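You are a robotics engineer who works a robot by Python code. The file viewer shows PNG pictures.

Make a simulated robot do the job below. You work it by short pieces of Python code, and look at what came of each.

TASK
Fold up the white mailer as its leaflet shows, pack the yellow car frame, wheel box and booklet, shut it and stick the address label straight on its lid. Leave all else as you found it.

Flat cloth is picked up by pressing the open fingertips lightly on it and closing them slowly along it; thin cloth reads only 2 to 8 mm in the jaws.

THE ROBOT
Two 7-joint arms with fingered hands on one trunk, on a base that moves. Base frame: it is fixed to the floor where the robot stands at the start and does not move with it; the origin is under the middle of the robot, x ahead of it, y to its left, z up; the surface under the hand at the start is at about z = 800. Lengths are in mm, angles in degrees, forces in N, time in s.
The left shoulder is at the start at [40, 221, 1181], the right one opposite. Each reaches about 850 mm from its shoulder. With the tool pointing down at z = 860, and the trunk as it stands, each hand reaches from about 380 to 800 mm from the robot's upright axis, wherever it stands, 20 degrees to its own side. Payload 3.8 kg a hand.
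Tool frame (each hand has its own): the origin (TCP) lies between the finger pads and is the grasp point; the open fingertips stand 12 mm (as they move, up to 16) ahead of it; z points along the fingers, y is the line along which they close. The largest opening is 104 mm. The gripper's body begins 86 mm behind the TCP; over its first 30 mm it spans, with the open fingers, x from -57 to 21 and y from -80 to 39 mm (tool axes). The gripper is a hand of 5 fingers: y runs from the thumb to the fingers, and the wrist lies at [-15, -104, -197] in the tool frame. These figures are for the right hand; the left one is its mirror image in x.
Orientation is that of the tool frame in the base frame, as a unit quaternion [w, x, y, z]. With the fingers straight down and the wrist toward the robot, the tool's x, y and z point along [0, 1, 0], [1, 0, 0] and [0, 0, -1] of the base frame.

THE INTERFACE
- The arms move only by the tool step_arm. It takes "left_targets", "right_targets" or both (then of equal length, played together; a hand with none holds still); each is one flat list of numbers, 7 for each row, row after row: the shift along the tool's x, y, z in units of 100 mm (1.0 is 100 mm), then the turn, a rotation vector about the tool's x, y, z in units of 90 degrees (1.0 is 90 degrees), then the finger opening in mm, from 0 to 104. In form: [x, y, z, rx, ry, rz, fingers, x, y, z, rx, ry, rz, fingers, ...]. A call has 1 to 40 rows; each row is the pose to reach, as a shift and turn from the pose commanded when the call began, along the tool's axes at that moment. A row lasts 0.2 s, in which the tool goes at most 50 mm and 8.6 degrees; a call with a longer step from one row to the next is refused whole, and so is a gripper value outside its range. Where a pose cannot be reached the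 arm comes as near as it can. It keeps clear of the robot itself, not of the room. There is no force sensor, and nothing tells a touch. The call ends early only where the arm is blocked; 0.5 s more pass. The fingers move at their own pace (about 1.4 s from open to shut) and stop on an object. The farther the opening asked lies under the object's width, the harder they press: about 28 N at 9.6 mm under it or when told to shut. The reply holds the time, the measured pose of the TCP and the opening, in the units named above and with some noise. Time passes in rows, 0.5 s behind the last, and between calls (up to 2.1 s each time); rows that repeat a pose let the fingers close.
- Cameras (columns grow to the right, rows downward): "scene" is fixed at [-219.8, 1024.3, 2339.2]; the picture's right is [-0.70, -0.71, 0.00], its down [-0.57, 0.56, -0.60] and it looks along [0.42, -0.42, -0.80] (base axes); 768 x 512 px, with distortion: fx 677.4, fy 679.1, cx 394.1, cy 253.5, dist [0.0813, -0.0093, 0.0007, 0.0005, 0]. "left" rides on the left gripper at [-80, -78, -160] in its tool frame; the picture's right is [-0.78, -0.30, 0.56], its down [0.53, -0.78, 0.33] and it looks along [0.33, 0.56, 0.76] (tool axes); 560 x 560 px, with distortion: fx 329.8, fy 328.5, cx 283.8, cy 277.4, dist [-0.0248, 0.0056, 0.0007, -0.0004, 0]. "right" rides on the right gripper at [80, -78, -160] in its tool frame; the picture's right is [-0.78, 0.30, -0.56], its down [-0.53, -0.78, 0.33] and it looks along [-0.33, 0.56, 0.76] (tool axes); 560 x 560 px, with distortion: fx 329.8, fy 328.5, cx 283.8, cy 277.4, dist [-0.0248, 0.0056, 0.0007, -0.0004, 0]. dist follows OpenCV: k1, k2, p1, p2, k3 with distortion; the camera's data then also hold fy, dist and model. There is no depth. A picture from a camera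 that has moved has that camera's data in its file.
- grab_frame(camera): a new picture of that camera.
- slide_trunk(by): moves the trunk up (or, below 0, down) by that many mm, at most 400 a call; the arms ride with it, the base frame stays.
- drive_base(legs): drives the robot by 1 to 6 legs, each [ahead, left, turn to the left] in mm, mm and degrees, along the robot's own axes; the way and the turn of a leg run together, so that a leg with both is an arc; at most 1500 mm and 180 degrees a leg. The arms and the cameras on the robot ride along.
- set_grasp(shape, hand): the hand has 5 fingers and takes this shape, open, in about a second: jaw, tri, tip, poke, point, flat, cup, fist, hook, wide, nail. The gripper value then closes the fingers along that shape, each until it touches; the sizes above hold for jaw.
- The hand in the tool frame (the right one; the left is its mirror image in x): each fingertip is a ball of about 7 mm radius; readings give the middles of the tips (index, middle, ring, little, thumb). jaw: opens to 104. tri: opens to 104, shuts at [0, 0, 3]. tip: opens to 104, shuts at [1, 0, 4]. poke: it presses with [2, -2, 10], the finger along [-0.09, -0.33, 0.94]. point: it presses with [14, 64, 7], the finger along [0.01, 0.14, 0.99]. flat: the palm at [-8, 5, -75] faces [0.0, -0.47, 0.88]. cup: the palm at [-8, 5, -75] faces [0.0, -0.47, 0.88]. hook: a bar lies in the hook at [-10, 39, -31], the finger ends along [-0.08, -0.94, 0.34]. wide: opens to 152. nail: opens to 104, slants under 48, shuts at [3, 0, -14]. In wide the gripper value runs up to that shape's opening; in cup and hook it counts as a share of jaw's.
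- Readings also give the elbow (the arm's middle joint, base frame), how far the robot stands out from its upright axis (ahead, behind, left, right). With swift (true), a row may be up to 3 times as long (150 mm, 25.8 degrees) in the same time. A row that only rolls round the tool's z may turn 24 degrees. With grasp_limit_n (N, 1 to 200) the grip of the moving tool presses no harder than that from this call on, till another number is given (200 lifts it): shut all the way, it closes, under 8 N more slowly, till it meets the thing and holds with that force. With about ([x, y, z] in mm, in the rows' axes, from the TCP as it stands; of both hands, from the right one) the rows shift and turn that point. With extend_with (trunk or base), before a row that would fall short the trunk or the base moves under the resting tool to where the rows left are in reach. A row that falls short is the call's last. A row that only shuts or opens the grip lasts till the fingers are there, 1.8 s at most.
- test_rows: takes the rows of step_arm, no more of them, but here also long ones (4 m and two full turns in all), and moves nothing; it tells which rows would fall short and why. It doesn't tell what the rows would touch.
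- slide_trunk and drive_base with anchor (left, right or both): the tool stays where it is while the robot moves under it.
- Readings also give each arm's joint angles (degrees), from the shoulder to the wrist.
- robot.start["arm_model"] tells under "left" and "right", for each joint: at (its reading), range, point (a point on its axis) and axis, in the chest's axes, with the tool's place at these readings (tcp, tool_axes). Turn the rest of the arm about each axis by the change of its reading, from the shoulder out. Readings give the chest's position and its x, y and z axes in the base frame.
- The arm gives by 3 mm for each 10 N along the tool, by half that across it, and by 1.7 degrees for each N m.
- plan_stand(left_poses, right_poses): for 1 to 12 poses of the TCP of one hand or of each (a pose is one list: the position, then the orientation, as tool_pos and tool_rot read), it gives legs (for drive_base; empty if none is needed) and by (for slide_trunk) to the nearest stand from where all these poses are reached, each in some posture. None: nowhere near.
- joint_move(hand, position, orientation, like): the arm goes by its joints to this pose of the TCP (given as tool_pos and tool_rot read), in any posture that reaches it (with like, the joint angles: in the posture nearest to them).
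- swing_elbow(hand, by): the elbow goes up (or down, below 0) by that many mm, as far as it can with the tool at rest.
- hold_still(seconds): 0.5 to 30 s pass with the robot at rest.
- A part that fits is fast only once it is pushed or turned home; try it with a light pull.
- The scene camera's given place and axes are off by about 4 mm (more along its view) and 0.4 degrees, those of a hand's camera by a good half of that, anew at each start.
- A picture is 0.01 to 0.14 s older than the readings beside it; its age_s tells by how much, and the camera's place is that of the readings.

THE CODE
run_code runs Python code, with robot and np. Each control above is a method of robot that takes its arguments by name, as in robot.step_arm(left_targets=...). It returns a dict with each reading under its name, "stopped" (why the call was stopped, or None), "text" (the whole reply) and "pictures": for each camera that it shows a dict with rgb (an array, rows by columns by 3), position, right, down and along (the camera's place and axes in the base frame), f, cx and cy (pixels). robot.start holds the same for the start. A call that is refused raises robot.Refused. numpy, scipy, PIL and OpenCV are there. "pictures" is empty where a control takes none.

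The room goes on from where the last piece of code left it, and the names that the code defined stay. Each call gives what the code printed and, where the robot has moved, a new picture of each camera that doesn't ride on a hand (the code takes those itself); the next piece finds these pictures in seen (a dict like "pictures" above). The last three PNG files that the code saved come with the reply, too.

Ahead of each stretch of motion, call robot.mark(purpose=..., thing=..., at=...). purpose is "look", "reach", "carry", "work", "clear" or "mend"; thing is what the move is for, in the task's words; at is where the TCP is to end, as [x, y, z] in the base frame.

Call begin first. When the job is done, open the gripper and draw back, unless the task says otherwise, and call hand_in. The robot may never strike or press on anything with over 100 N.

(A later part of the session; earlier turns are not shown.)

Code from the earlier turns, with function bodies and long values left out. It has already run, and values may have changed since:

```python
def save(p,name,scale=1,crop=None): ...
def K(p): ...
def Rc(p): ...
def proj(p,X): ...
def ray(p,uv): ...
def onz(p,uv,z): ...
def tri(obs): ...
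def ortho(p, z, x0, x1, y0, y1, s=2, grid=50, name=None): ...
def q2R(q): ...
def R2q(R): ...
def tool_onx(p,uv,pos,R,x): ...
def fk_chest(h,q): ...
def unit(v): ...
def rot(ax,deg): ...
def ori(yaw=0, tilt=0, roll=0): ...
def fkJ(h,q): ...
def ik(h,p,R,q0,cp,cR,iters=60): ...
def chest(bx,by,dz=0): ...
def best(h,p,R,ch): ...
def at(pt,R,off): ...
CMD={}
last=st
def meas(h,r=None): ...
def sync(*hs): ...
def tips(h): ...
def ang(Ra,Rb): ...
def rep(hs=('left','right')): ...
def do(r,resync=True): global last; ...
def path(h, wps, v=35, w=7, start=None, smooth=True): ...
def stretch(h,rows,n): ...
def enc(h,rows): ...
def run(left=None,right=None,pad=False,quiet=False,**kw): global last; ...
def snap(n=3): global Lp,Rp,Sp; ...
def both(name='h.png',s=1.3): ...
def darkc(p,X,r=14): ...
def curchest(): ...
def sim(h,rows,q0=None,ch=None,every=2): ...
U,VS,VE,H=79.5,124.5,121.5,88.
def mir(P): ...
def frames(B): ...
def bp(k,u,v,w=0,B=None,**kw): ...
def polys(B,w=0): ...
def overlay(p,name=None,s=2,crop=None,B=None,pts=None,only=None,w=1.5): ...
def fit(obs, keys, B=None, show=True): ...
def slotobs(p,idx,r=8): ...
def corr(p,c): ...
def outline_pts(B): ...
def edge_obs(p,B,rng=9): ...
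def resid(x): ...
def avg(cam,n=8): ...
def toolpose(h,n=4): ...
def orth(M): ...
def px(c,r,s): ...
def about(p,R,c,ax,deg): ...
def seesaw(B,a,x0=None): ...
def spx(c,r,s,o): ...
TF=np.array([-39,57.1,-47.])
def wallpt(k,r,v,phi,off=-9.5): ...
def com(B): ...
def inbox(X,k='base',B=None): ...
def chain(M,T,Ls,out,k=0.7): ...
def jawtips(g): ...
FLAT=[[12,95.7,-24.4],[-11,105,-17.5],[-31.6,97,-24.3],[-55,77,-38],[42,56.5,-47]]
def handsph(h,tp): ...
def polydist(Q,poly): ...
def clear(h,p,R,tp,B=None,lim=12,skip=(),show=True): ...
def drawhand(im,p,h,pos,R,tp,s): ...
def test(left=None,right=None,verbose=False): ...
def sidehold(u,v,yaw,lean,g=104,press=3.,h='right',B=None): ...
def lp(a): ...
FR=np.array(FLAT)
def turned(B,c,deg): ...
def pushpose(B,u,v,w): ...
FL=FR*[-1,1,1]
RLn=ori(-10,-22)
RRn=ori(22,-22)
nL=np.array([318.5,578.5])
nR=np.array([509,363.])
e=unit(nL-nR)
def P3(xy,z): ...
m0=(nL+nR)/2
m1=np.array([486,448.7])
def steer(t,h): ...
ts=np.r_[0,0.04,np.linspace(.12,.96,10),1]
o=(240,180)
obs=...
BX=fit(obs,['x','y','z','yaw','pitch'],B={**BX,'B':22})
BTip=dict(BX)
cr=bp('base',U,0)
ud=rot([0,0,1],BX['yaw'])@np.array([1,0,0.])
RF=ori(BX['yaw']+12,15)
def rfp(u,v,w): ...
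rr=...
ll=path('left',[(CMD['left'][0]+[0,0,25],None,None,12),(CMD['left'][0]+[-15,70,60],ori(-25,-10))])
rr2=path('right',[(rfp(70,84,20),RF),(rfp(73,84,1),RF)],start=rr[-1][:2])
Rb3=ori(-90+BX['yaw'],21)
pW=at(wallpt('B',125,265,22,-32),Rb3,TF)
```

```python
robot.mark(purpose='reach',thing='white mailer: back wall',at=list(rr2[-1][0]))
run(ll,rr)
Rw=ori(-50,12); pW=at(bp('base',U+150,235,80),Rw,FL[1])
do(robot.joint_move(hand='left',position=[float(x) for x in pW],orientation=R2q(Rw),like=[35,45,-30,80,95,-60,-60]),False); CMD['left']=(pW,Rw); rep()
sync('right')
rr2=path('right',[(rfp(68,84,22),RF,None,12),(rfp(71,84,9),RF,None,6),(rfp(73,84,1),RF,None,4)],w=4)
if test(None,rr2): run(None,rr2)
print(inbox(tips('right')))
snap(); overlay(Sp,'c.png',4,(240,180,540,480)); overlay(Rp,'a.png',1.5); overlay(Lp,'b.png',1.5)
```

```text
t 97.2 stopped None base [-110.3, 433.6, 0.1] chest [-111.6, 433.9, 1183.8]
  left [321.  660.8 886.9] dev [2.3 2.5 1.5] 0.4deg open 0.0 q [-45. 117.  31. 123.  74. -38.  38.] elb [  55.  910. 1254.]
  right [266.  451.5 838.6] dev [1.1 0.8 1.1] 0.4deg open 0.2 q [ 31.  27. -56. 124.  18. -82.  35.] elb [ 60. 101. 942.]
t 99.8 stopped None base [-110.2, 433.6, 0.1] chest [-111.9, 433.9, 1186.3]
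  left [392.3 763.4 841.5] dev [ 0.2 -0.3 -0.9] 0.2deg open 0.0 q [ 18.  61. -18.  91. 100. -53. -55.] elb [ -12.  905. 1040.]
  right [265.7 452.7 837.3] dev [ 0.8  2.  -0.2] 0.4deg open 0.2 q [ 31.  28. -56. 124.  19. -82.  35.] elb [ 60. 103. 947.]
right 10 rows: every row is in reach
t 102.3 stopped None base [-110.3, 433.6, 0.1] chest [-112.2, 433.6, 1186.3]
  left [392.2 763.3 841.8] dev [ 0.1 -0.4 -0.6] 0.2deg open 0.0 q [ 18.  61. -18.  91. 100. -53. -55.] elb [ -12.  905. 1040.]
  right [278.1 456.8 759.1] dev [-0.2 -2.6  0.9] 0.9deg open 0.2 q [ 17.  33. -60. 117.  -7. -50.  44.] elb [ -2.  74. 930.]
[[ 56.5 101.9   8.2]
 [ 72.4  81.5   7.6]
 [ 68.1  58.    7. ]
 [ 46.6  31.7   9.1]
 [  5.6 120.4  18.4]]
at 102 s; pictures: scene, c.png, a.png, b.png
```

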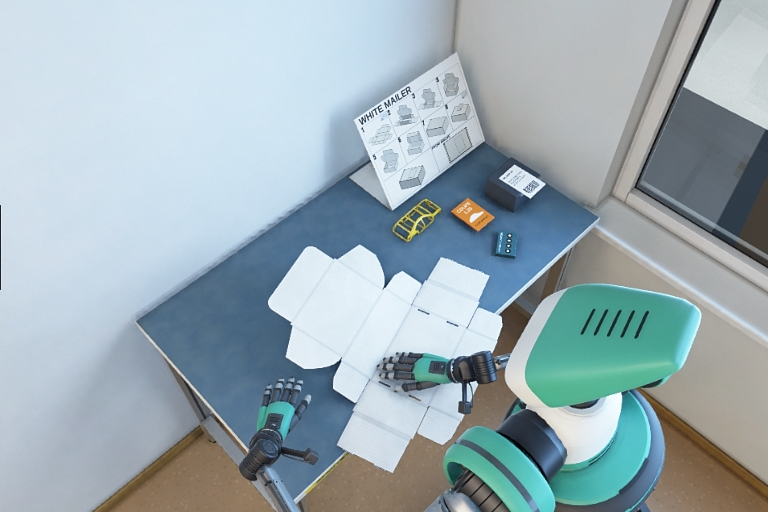

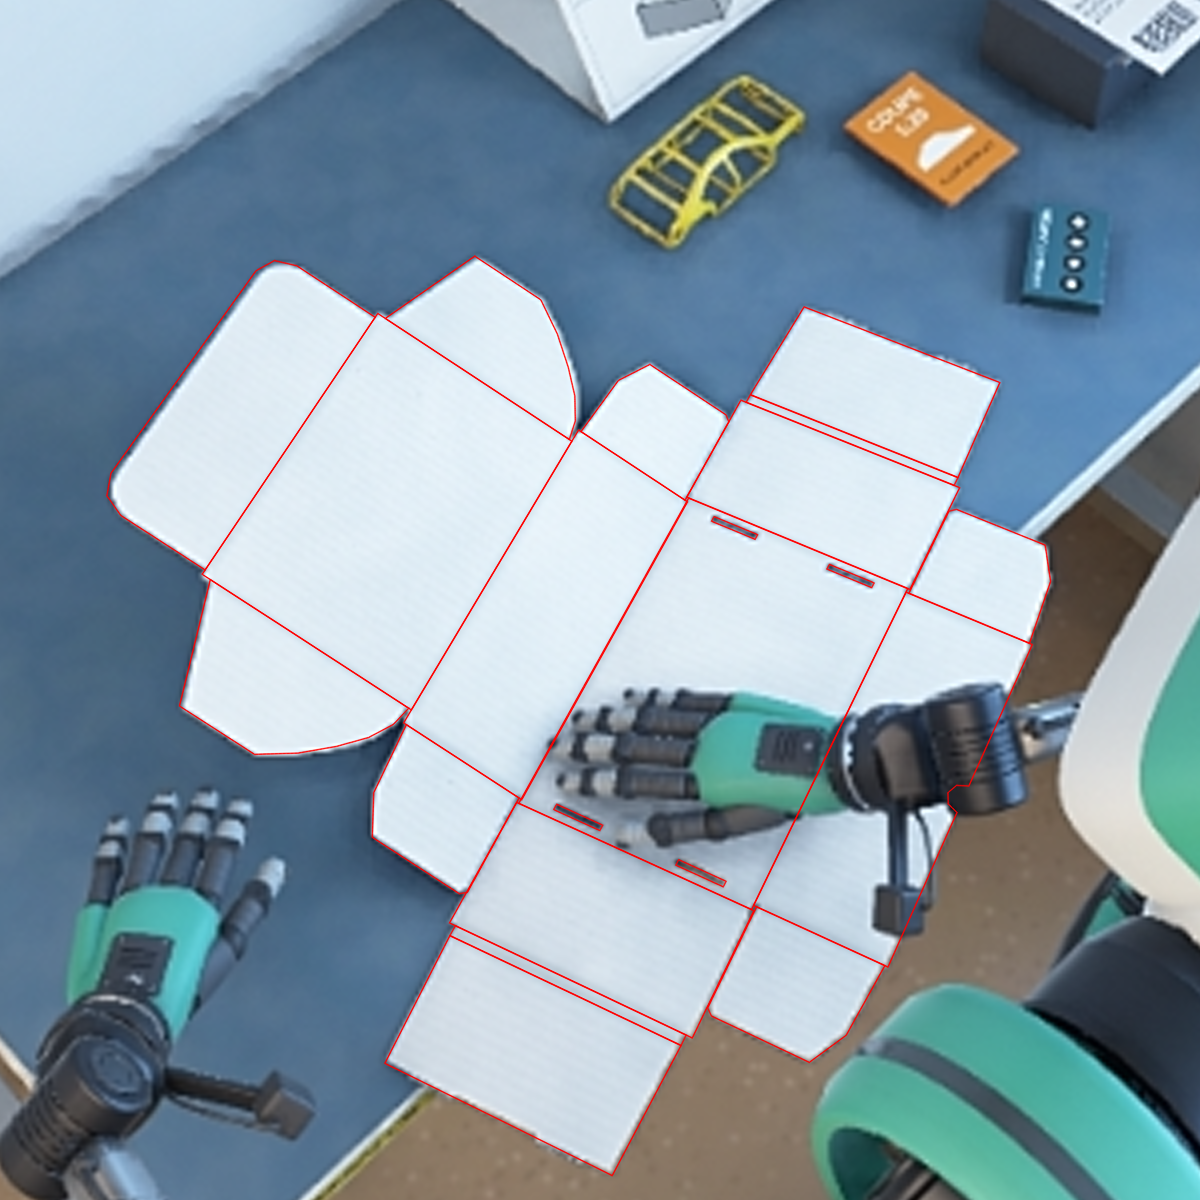

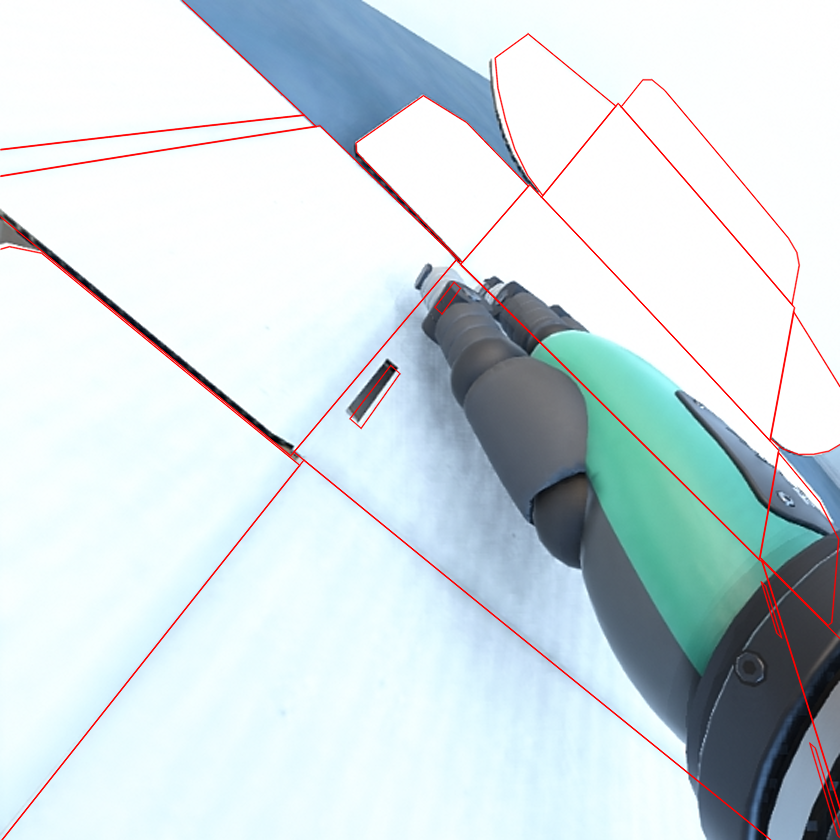

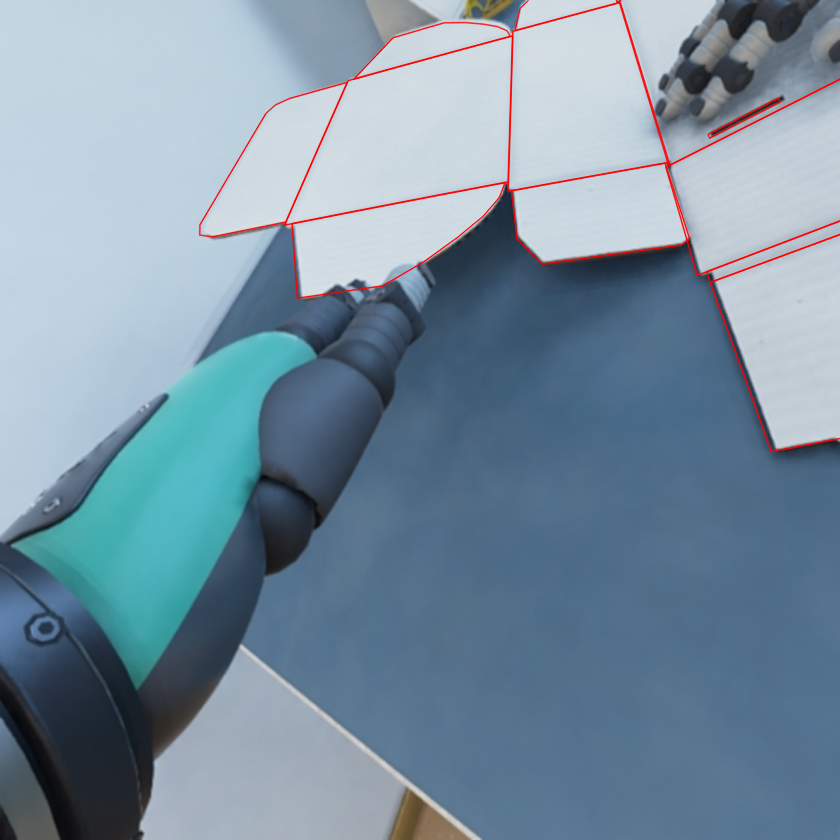

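```python
sync('left')
Rb3=ori(-91+BX['yaw'],25); Re=ori(-62,20)
def lp(a,r=102,v=76): return at(wallpt('B',r,v,a),Rb3,TF)
ll=path('left',[(at(bp('base',U+158,190,22),Re,FL[1]),Re,None,25),(at(bp('base',U+100,110,22),Rb3,TF),Rb3,None,25),(at(bp('base',U+100,80,24),Rb3,TF),Rb3,None,15)]+[(lp(a),Rb3,None,11) for a in (28,36,46,56,66,74)])
for r in ll[:11]: clear('left',r[0],r[1],FLAT,lim=5)
rr=path('right',[(CMD['right'][0]+[0,0,-5],None,None,3)])
robot.mark(purpose='work',thing='white mailer: back wall',at=list(lp(130)))
if test(ll): run(ll,rr,pad=True)
print(inbox(tips('right')))
snap(); BX.update(B=68,lid=4); overlay(Sp,'c.png',4,(240,180,540,480)); overlay(Rp,'a.png',1.5); overlay(Lp,'b.png',1.5)
```

```text
{}
{}
{}
{}
{}
{'dL': ('index1', -1)}
{'dL': ('index1', -2)}
{'dL': ('index1', -1)}
{'lid': ('index1', 3), 'dL': ('palm', -4)}
{'lid': ('index1', 2), 'dL': ('palm', -4)}
{'lid': ('index1', 2), 'dL': ('palm', -6)}
left 21 rows: every row is in reach
t 107.0 stopped None base [-110.2, 433.6, 0.1] chest [-110.8, 432.3, 1185.3]
  left [439.  552.1 828.7] dev [ 1.4  2.1 -1.3] 0.4deg open 0.0 q [ 36.  33. -30.  77.  96. -61. -69.] elb [ 77. 799. 973.]
  right [278.4 458.1 759.5] dev [ 0.1 -1.3  6.3] 1.9deg open 0.2 q [ 17.  33. -59. 117.  -9. -49.  44.] elb [ -6.  76. 929.]
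[[ 56.2 102.5   8. ]
 [ 70.8  82.9   7.5]
 [ 67.8  59.    9.1]
 [ 46.5  32.2  12.1]
 [  5.2 121.5  19.4]]
at 107 s; pictures: scene, c.png, a.png, b.png
```

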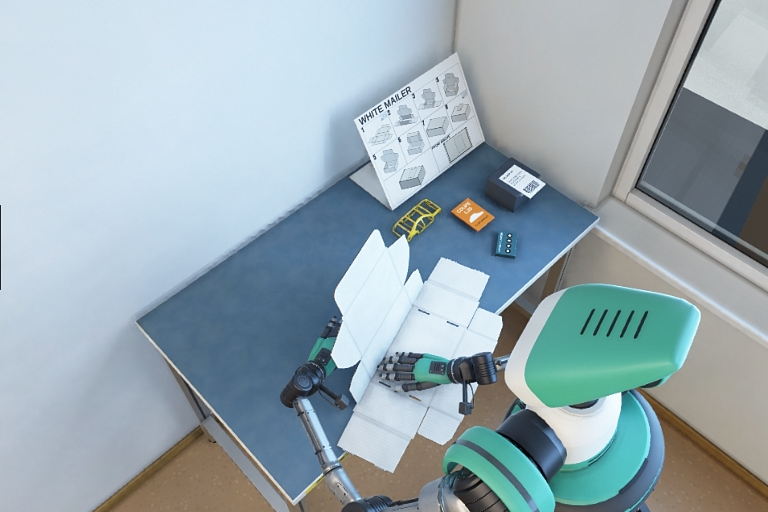

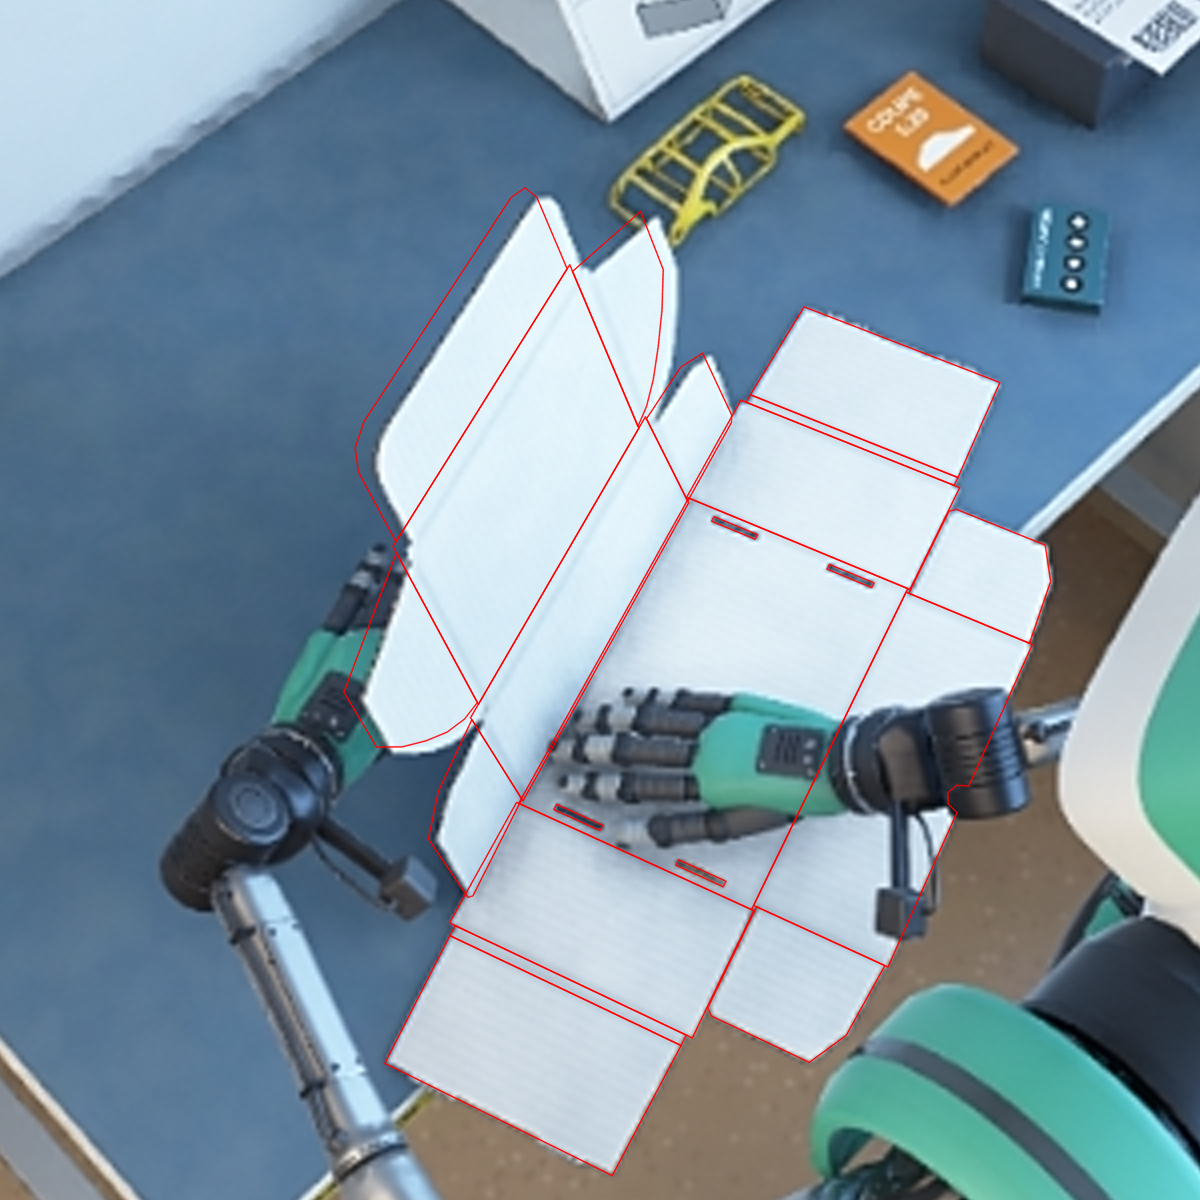

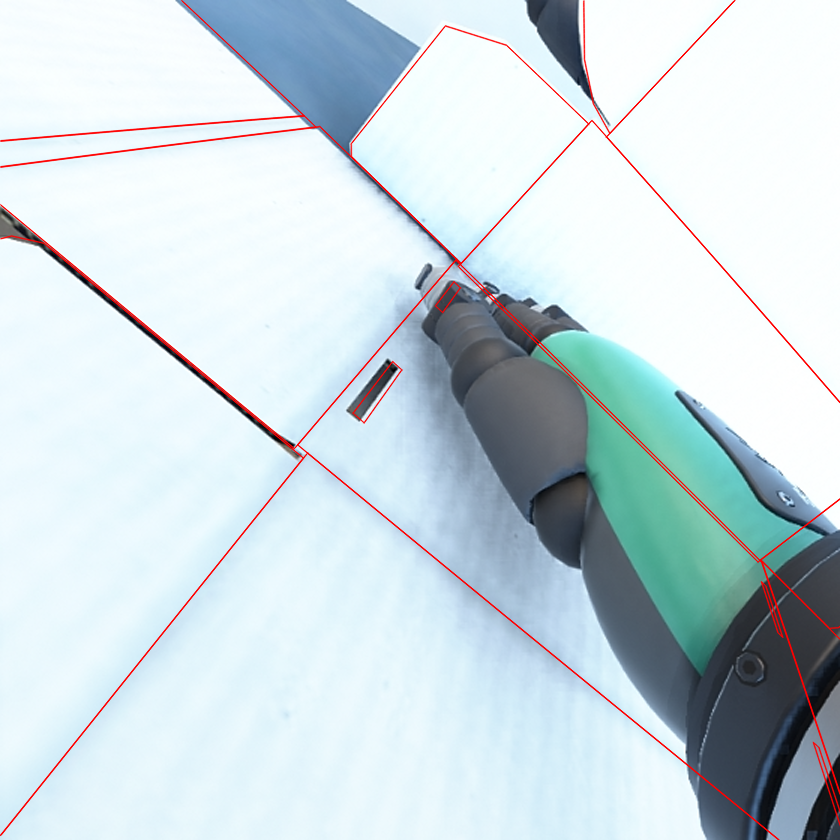

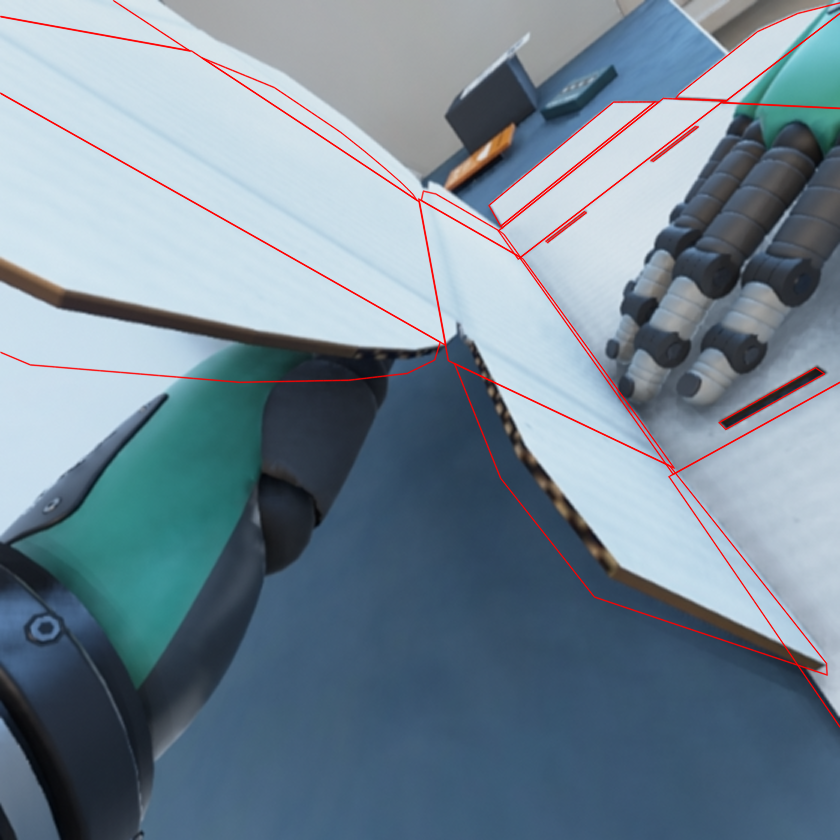

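```python
As=np.arange(80,137,7.)
ll=[(lp(a,102-(a-74)*.12),Rb3,104) for a in list(As)+[138]]
pR=CMD['right'][0].copy()
rr=[(pR-ud*max(0,8.4/np.tan(np.radians(90-a/2))-8.4)*0.9+[0,0,min(2,(a-74)/20)],CMD['right'][1],104) for a in list(As)+[136]]
clear('left',*ll[-1][:2],FLAT,{**BX,'B':138,'lid':0},lim=15)
if test(ll,rr): run(ll,rr)
print(inbox(tips('right')))
snap(); BX.update(B=133,lid=2); overlay(Sp,'c.png',4,(280,200,580,500)); overlay(Rp,'a.png',1.5); overlay(Lp,'b.png',1.5)
```

```text
{'B': ('thumb2', -3), 'lid': ('thumb2', -7), 'eBL': ('thumb2', -2), 'dL': ('thumb2', -4)}
left 10 rows: every row is in reach
right 10 rows: every row is in reach
t 109.5 stopped None base [-110.2, 433.6, 0.1] chest [-111.2, 432.6, 1185.6]
  left [341.9 516.9 808.4] dev [-0.4  0.4  3.7] 0.7deg open 0.0 q [ 20.  41. -30. 100.  94. -50. -62.] elb [  4. 834. 962.]
  right [267.6 453.1 758.3] dev [-0.1 -2.6  3.1] 1.3deg open 0.2 q [ 15.  34. -59. 118.  -9. -49.  45.] elb [-12.  70. 931.]
[[ 45.6 102.5   8.1]
 [ 59.5  81.7   6.2]
 [ 55.2  58.    9.2]
 [ 34.2  32.6   9.9]
 [ -6.1 120.5  17.8]]
at 109 s; pictures: scene, c.png, a.png, b.png
```

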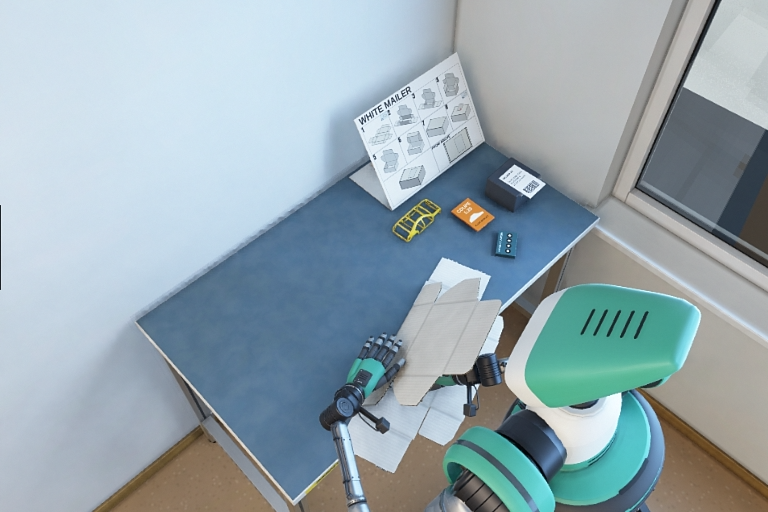

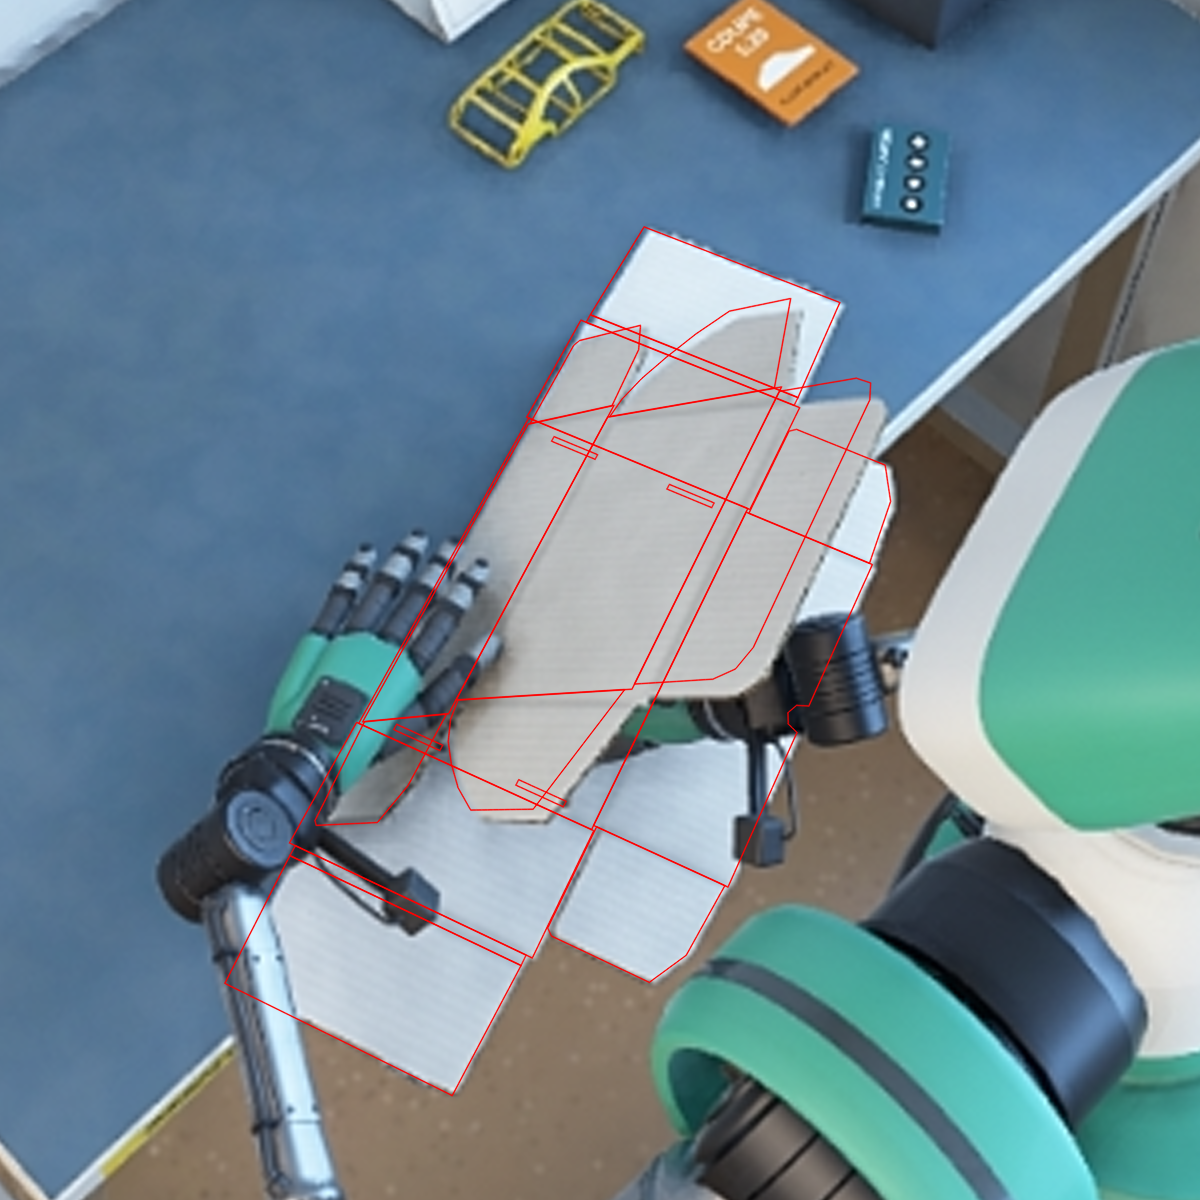

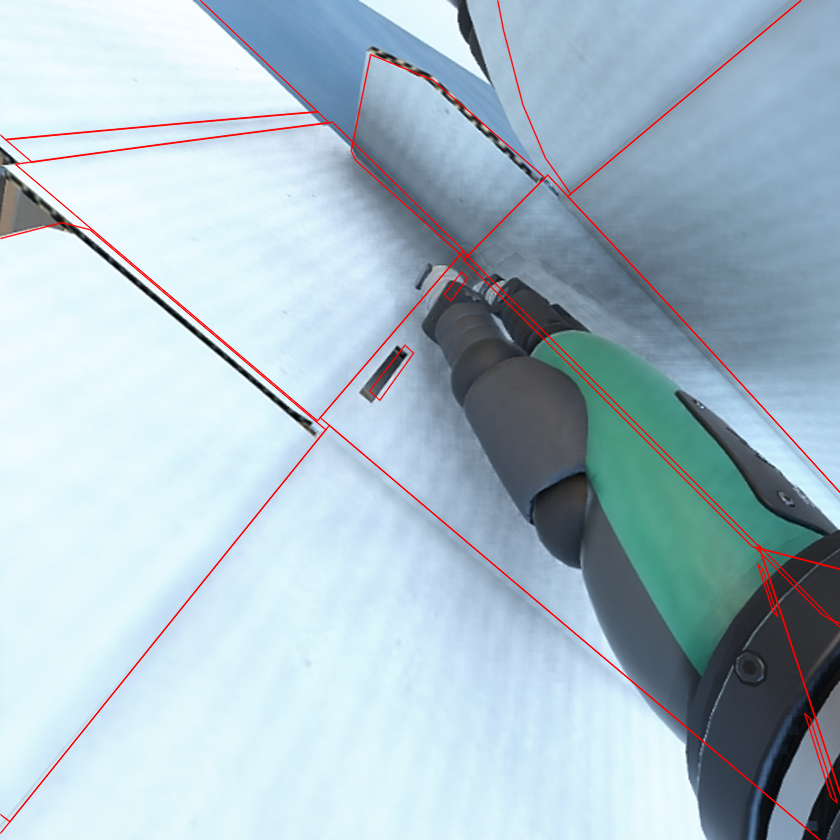

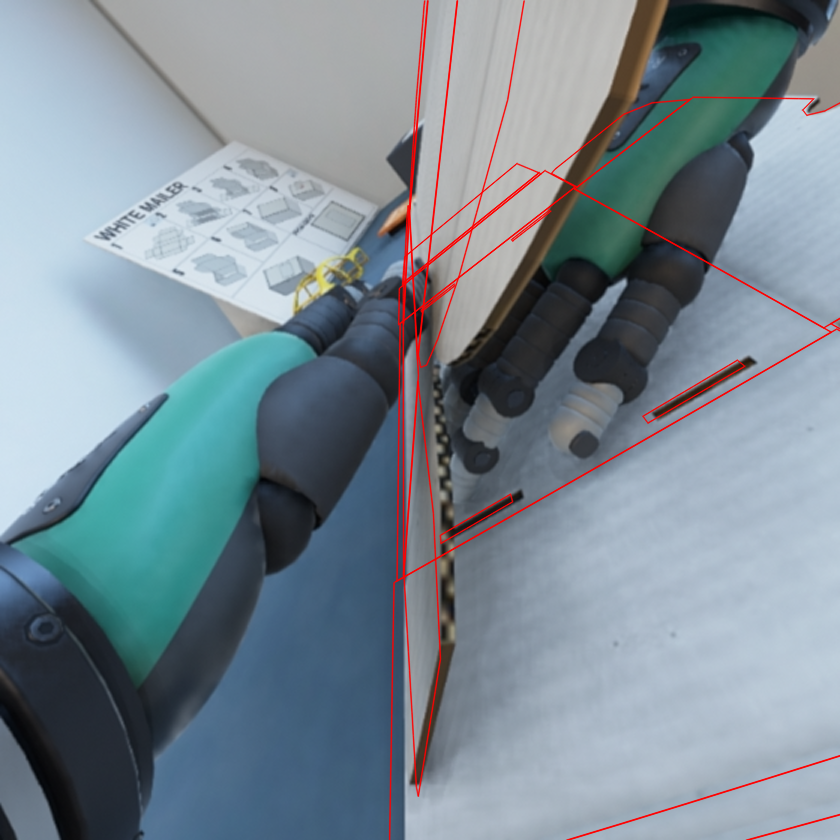

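```python
ll=path('left',[(lp(a,102),Rb3,None,16) for a in (125,110,95,80,66)]+[(lp(62,102),Rb3,None,5)])
robot.mark(purpose='clear',thing='white mailer: back wall',at=list(ll[-1][0]))
if test(ll): run(ll)
snap(); BX.update(B=90,lid=0); overlay(Sp,'c.png',4,(260,180,560,480)); overlay(Rp,'a.png',1.5); overlay(Lp,'b.png',1.5)
```

```text
left 10 rows: every row is in reach
t 112.0 stopped None base [-110.2, 433.6, 0.1] chest [-110.9, 432.4, 1185.6]
  left [455.6 556.4 820.5] dev [0.1 0.1 0.3] 0.1deg open 0.0 q [ 39.  30. -30.  70.  97. -62. -74.] elb [ 89. 788. 979.]
  right [267.6 454.1 759.1] dev [-0.1 -1.6  3.9] 1.4deg open 96.1 q [ 15.  34. -59. 118.  -9. -49.  44.] elb [-12.  70. 931.]
at 112 s; pictures: scene, c.png, a.png, b.png
```

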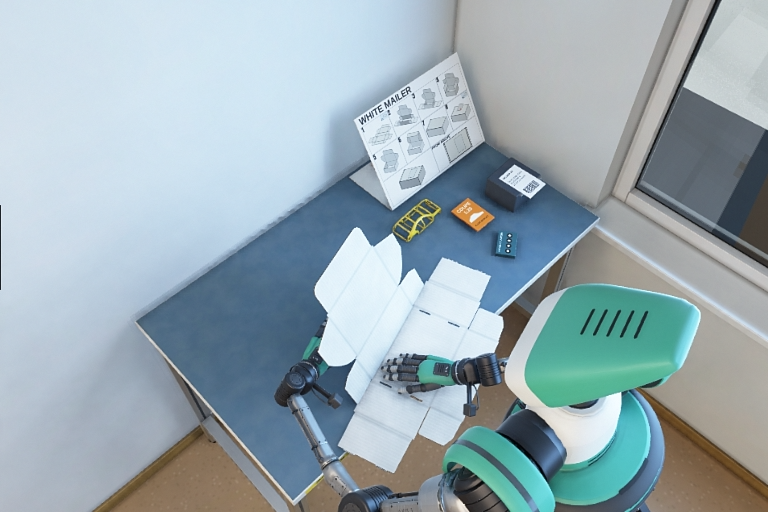

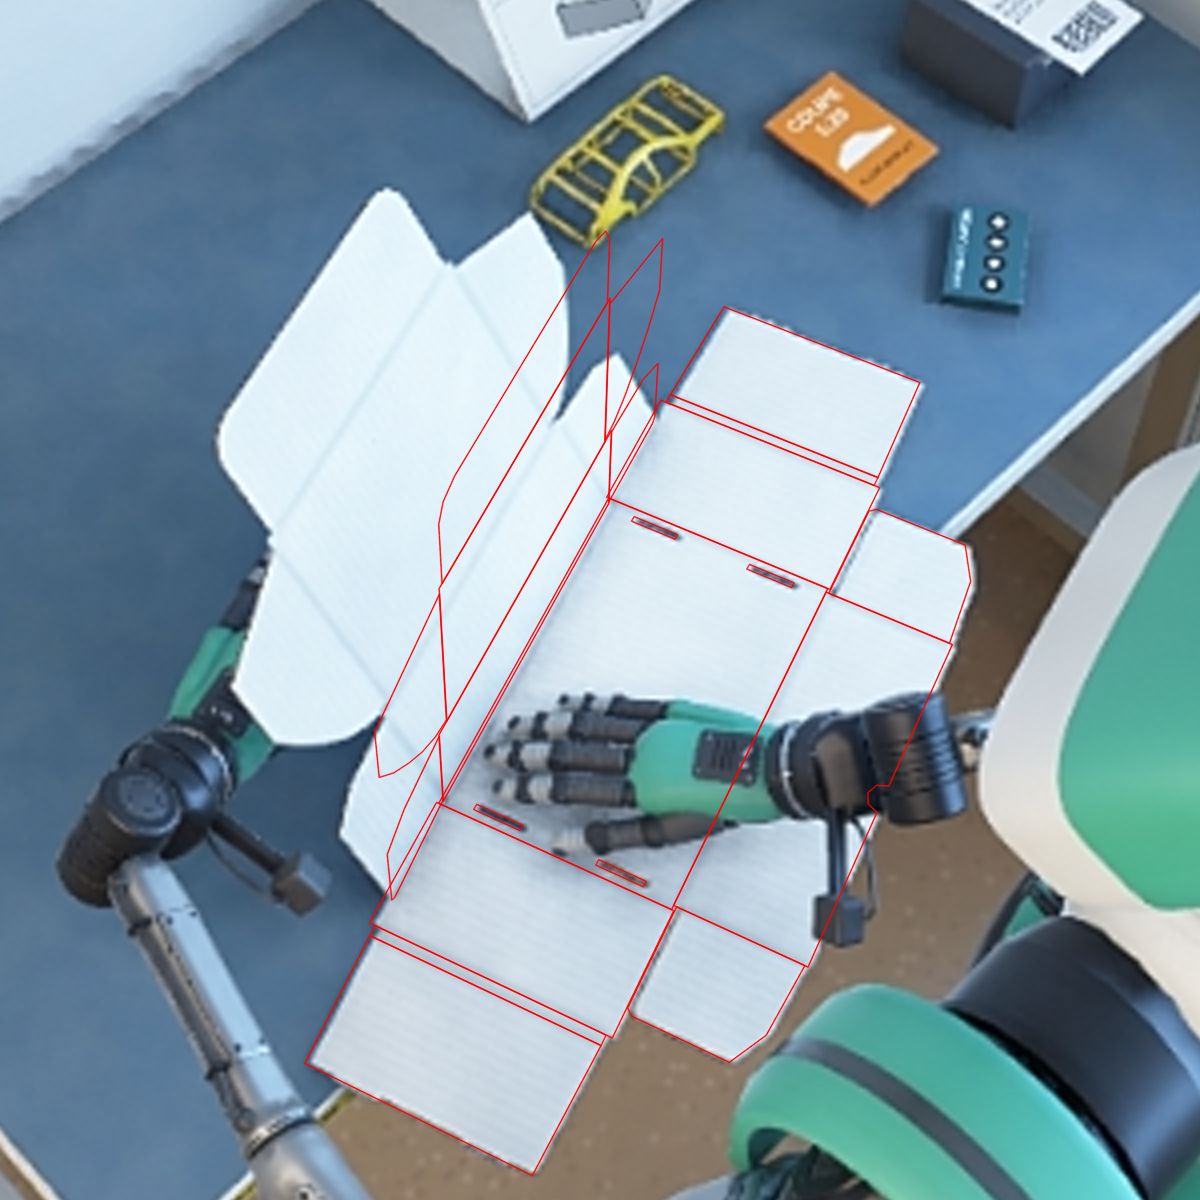

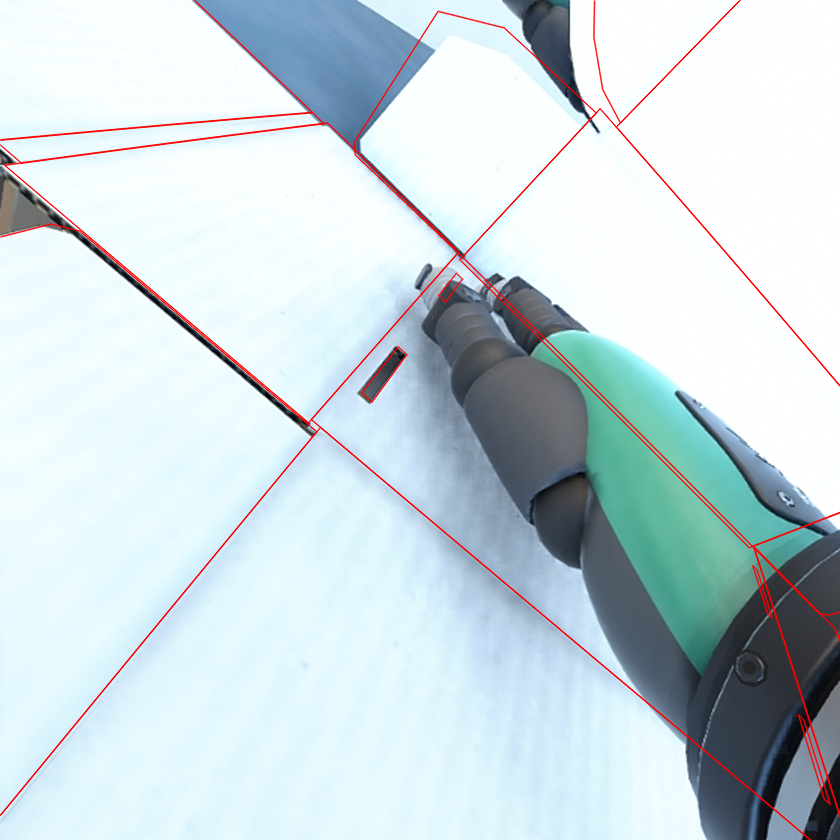

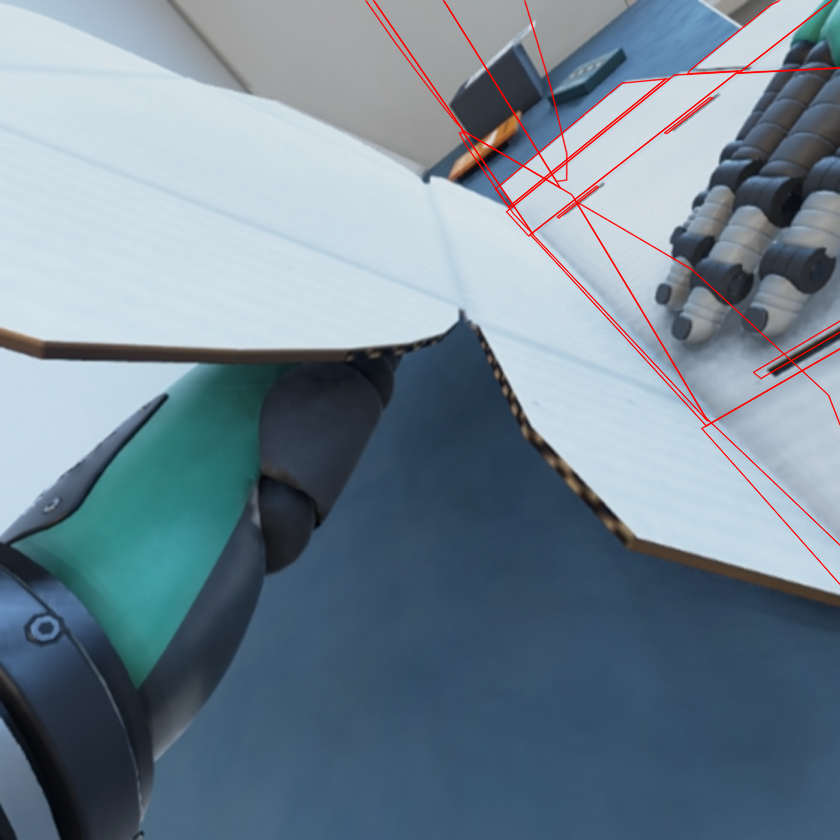

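```python
print(last['left_fingertips'])
ll=path('left',[(lp(48,108,85),Rb3,None,14),(lp(34,112,100),Rb3,None,14),(lp(32,112,104),Rb3,None,5)])
if test(ll): run(ll)
print(last['left_fingertips'])
snap(); BX.update(B=50,lid=0); overlay(Sp,'c.png',4,(240,180,540,480)); overlay(Lp,'b.png',1.5)
```

```text
[[-11.2, 95.3, -24.0], [11.4, 102.7, -14.9], [31.6, 97.1, -24.3], [55.0, 76.9, -38.0], [-40.2, 56.5, -46.6]]
left 6 rows: every row is in reach
t 113.7 stopped None base [-110.3, 433.6, 0.1] chest [-111.3, 432.2, 1185.6]
  left [486.1 595.9 786.4] dev [-1.4 -1.4  0.5] 0.1deg open 0.0 q [ 47.  25. -29.  48. 100. -68. -88.] elb [123. 766. 992.]
  right [267.3 453.9 759.4] dev [-0.4 -1.8  4.2] 1.6deg open 96.1 q [ 15.  34. -59. 118.  -9. -49.  45.] elb [-15.  72. 932.]
[[-11.2, 95.3, -24.0], [11.4, 102.7, -14.9], [31.6, 97.1, -24.3], [55.0, 76.9, -38.0], [-40.4, 57.3, -46.7]]
at 114 s; pictures: scene, c.png, b.png
```

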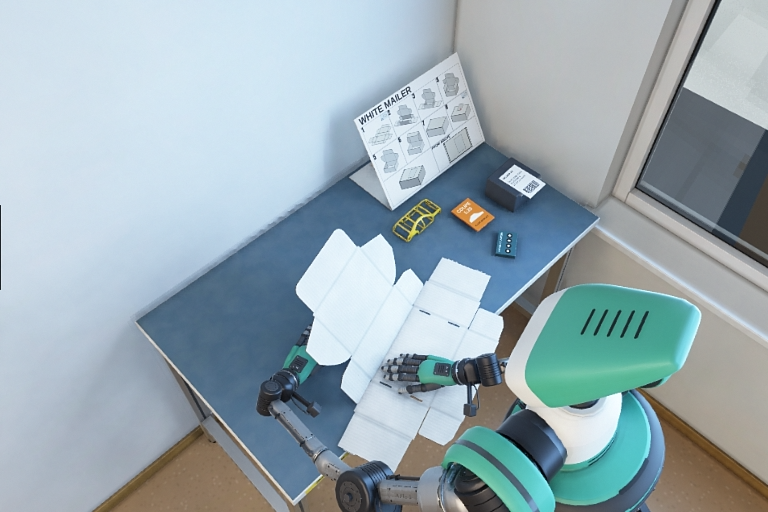

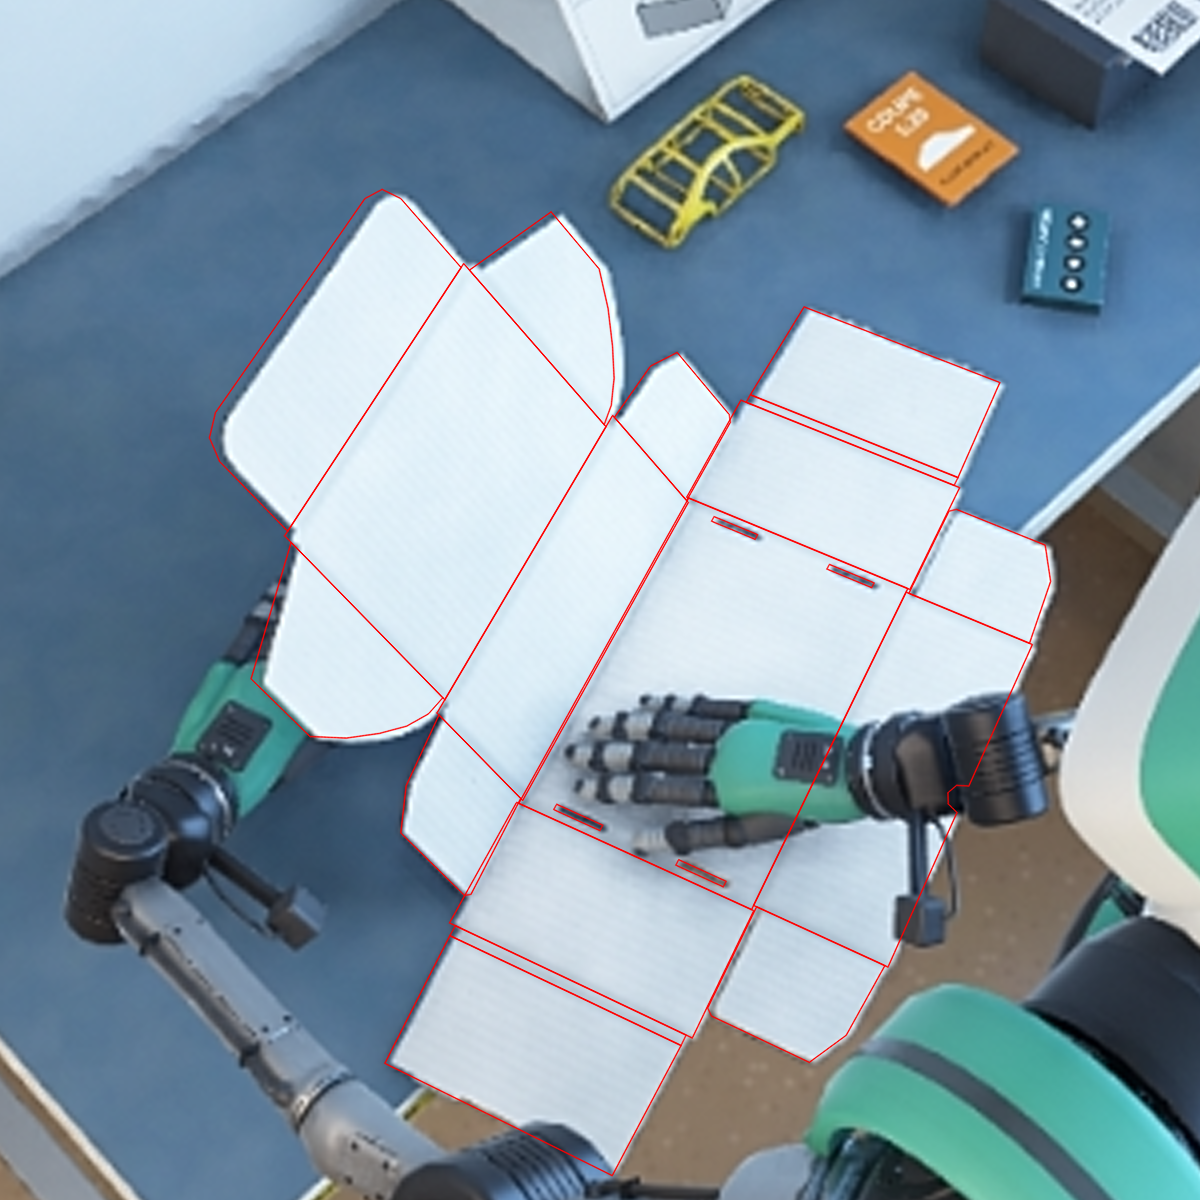

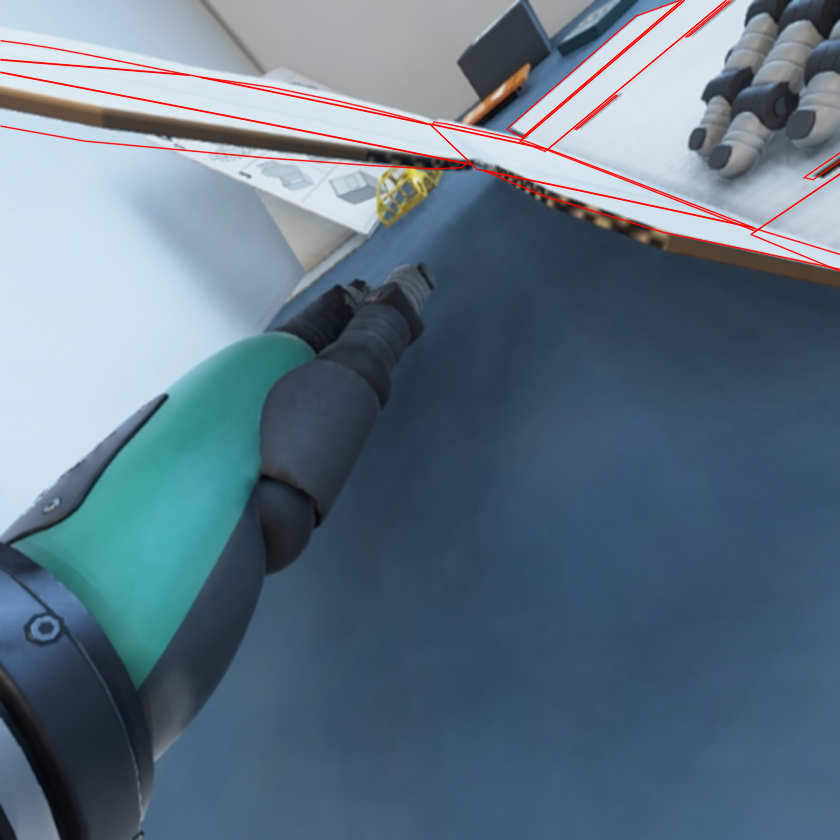

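```python
BX.update(B=51.5,lid=0.5,eBL=2)
def earpt(k,r,d,psi,off=-8.4,B=None):
    su=1 if k[1]=='B' else -1; sv=1 if k[2]=='L' else -1
    return bp(k,su*(U+r),sv*(VE+d),off,B={**(B or BX),k:psi})
Re=ori(-80+BX['yaw'],20)
pre=[(at(earpt('eBL',55,62,-25),Re,FL[0]),Re,None,20)]
ll=path('left',pre+[(at(earpt('eBL',36,58,a,B={**BX,'B':52+5*np.sin(np.radians(2*max(a,0)))}),Re,FL[0]),Re,None,12) for a in (-8,10,28,46,64,82,96)])
for r in ll[:6]: clear('left',r[0],r[1],FLAT,lim=6)
clear('left',*ll[-1][:2],FLAT,{**BX,'eBL':90},lim=10)
robot.mark(purpose='work',thing='white mailer: left back ear',at=list(ll[-1][0]))
if test(ll): run(ll)
snap(); BX.update(eBL=90); overlay(Sp,'c.png',4,(240,180,540,480)); overlay(Rp,'a.png',1.5); overlay(Lp,'b.png',1.5)
```

```text
{}
{}
{}
{}
{'eBL': ('thumb2', 4)}
{'eBL': ('thumb3', 1)}
{'eBL': ('middle3', -7)}
left 19 rows: every row is in reach
t 118.0 stopped None base [-110.2, 433.6, 0.1] chest [-111.8, 433.6, 1185.4]
  left [308.1 608.6 811.2] dev [-0.5 -1.   0.7] 0.2deg open 96.0 q [  2.  57. -19. 112.  95. -40. -55.] elb [ -57.  893. 1011.]
  right [267.6 454.2 759.6] dev [-0.1 -1.5  4.4] 1.6deg open 96.1 q [ 15.  34. -59. 118.  -9. -49.  45.] elb [-12.  70. 933.]
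at 118 s; pictures: scene, c.png, a.png, b.png
```

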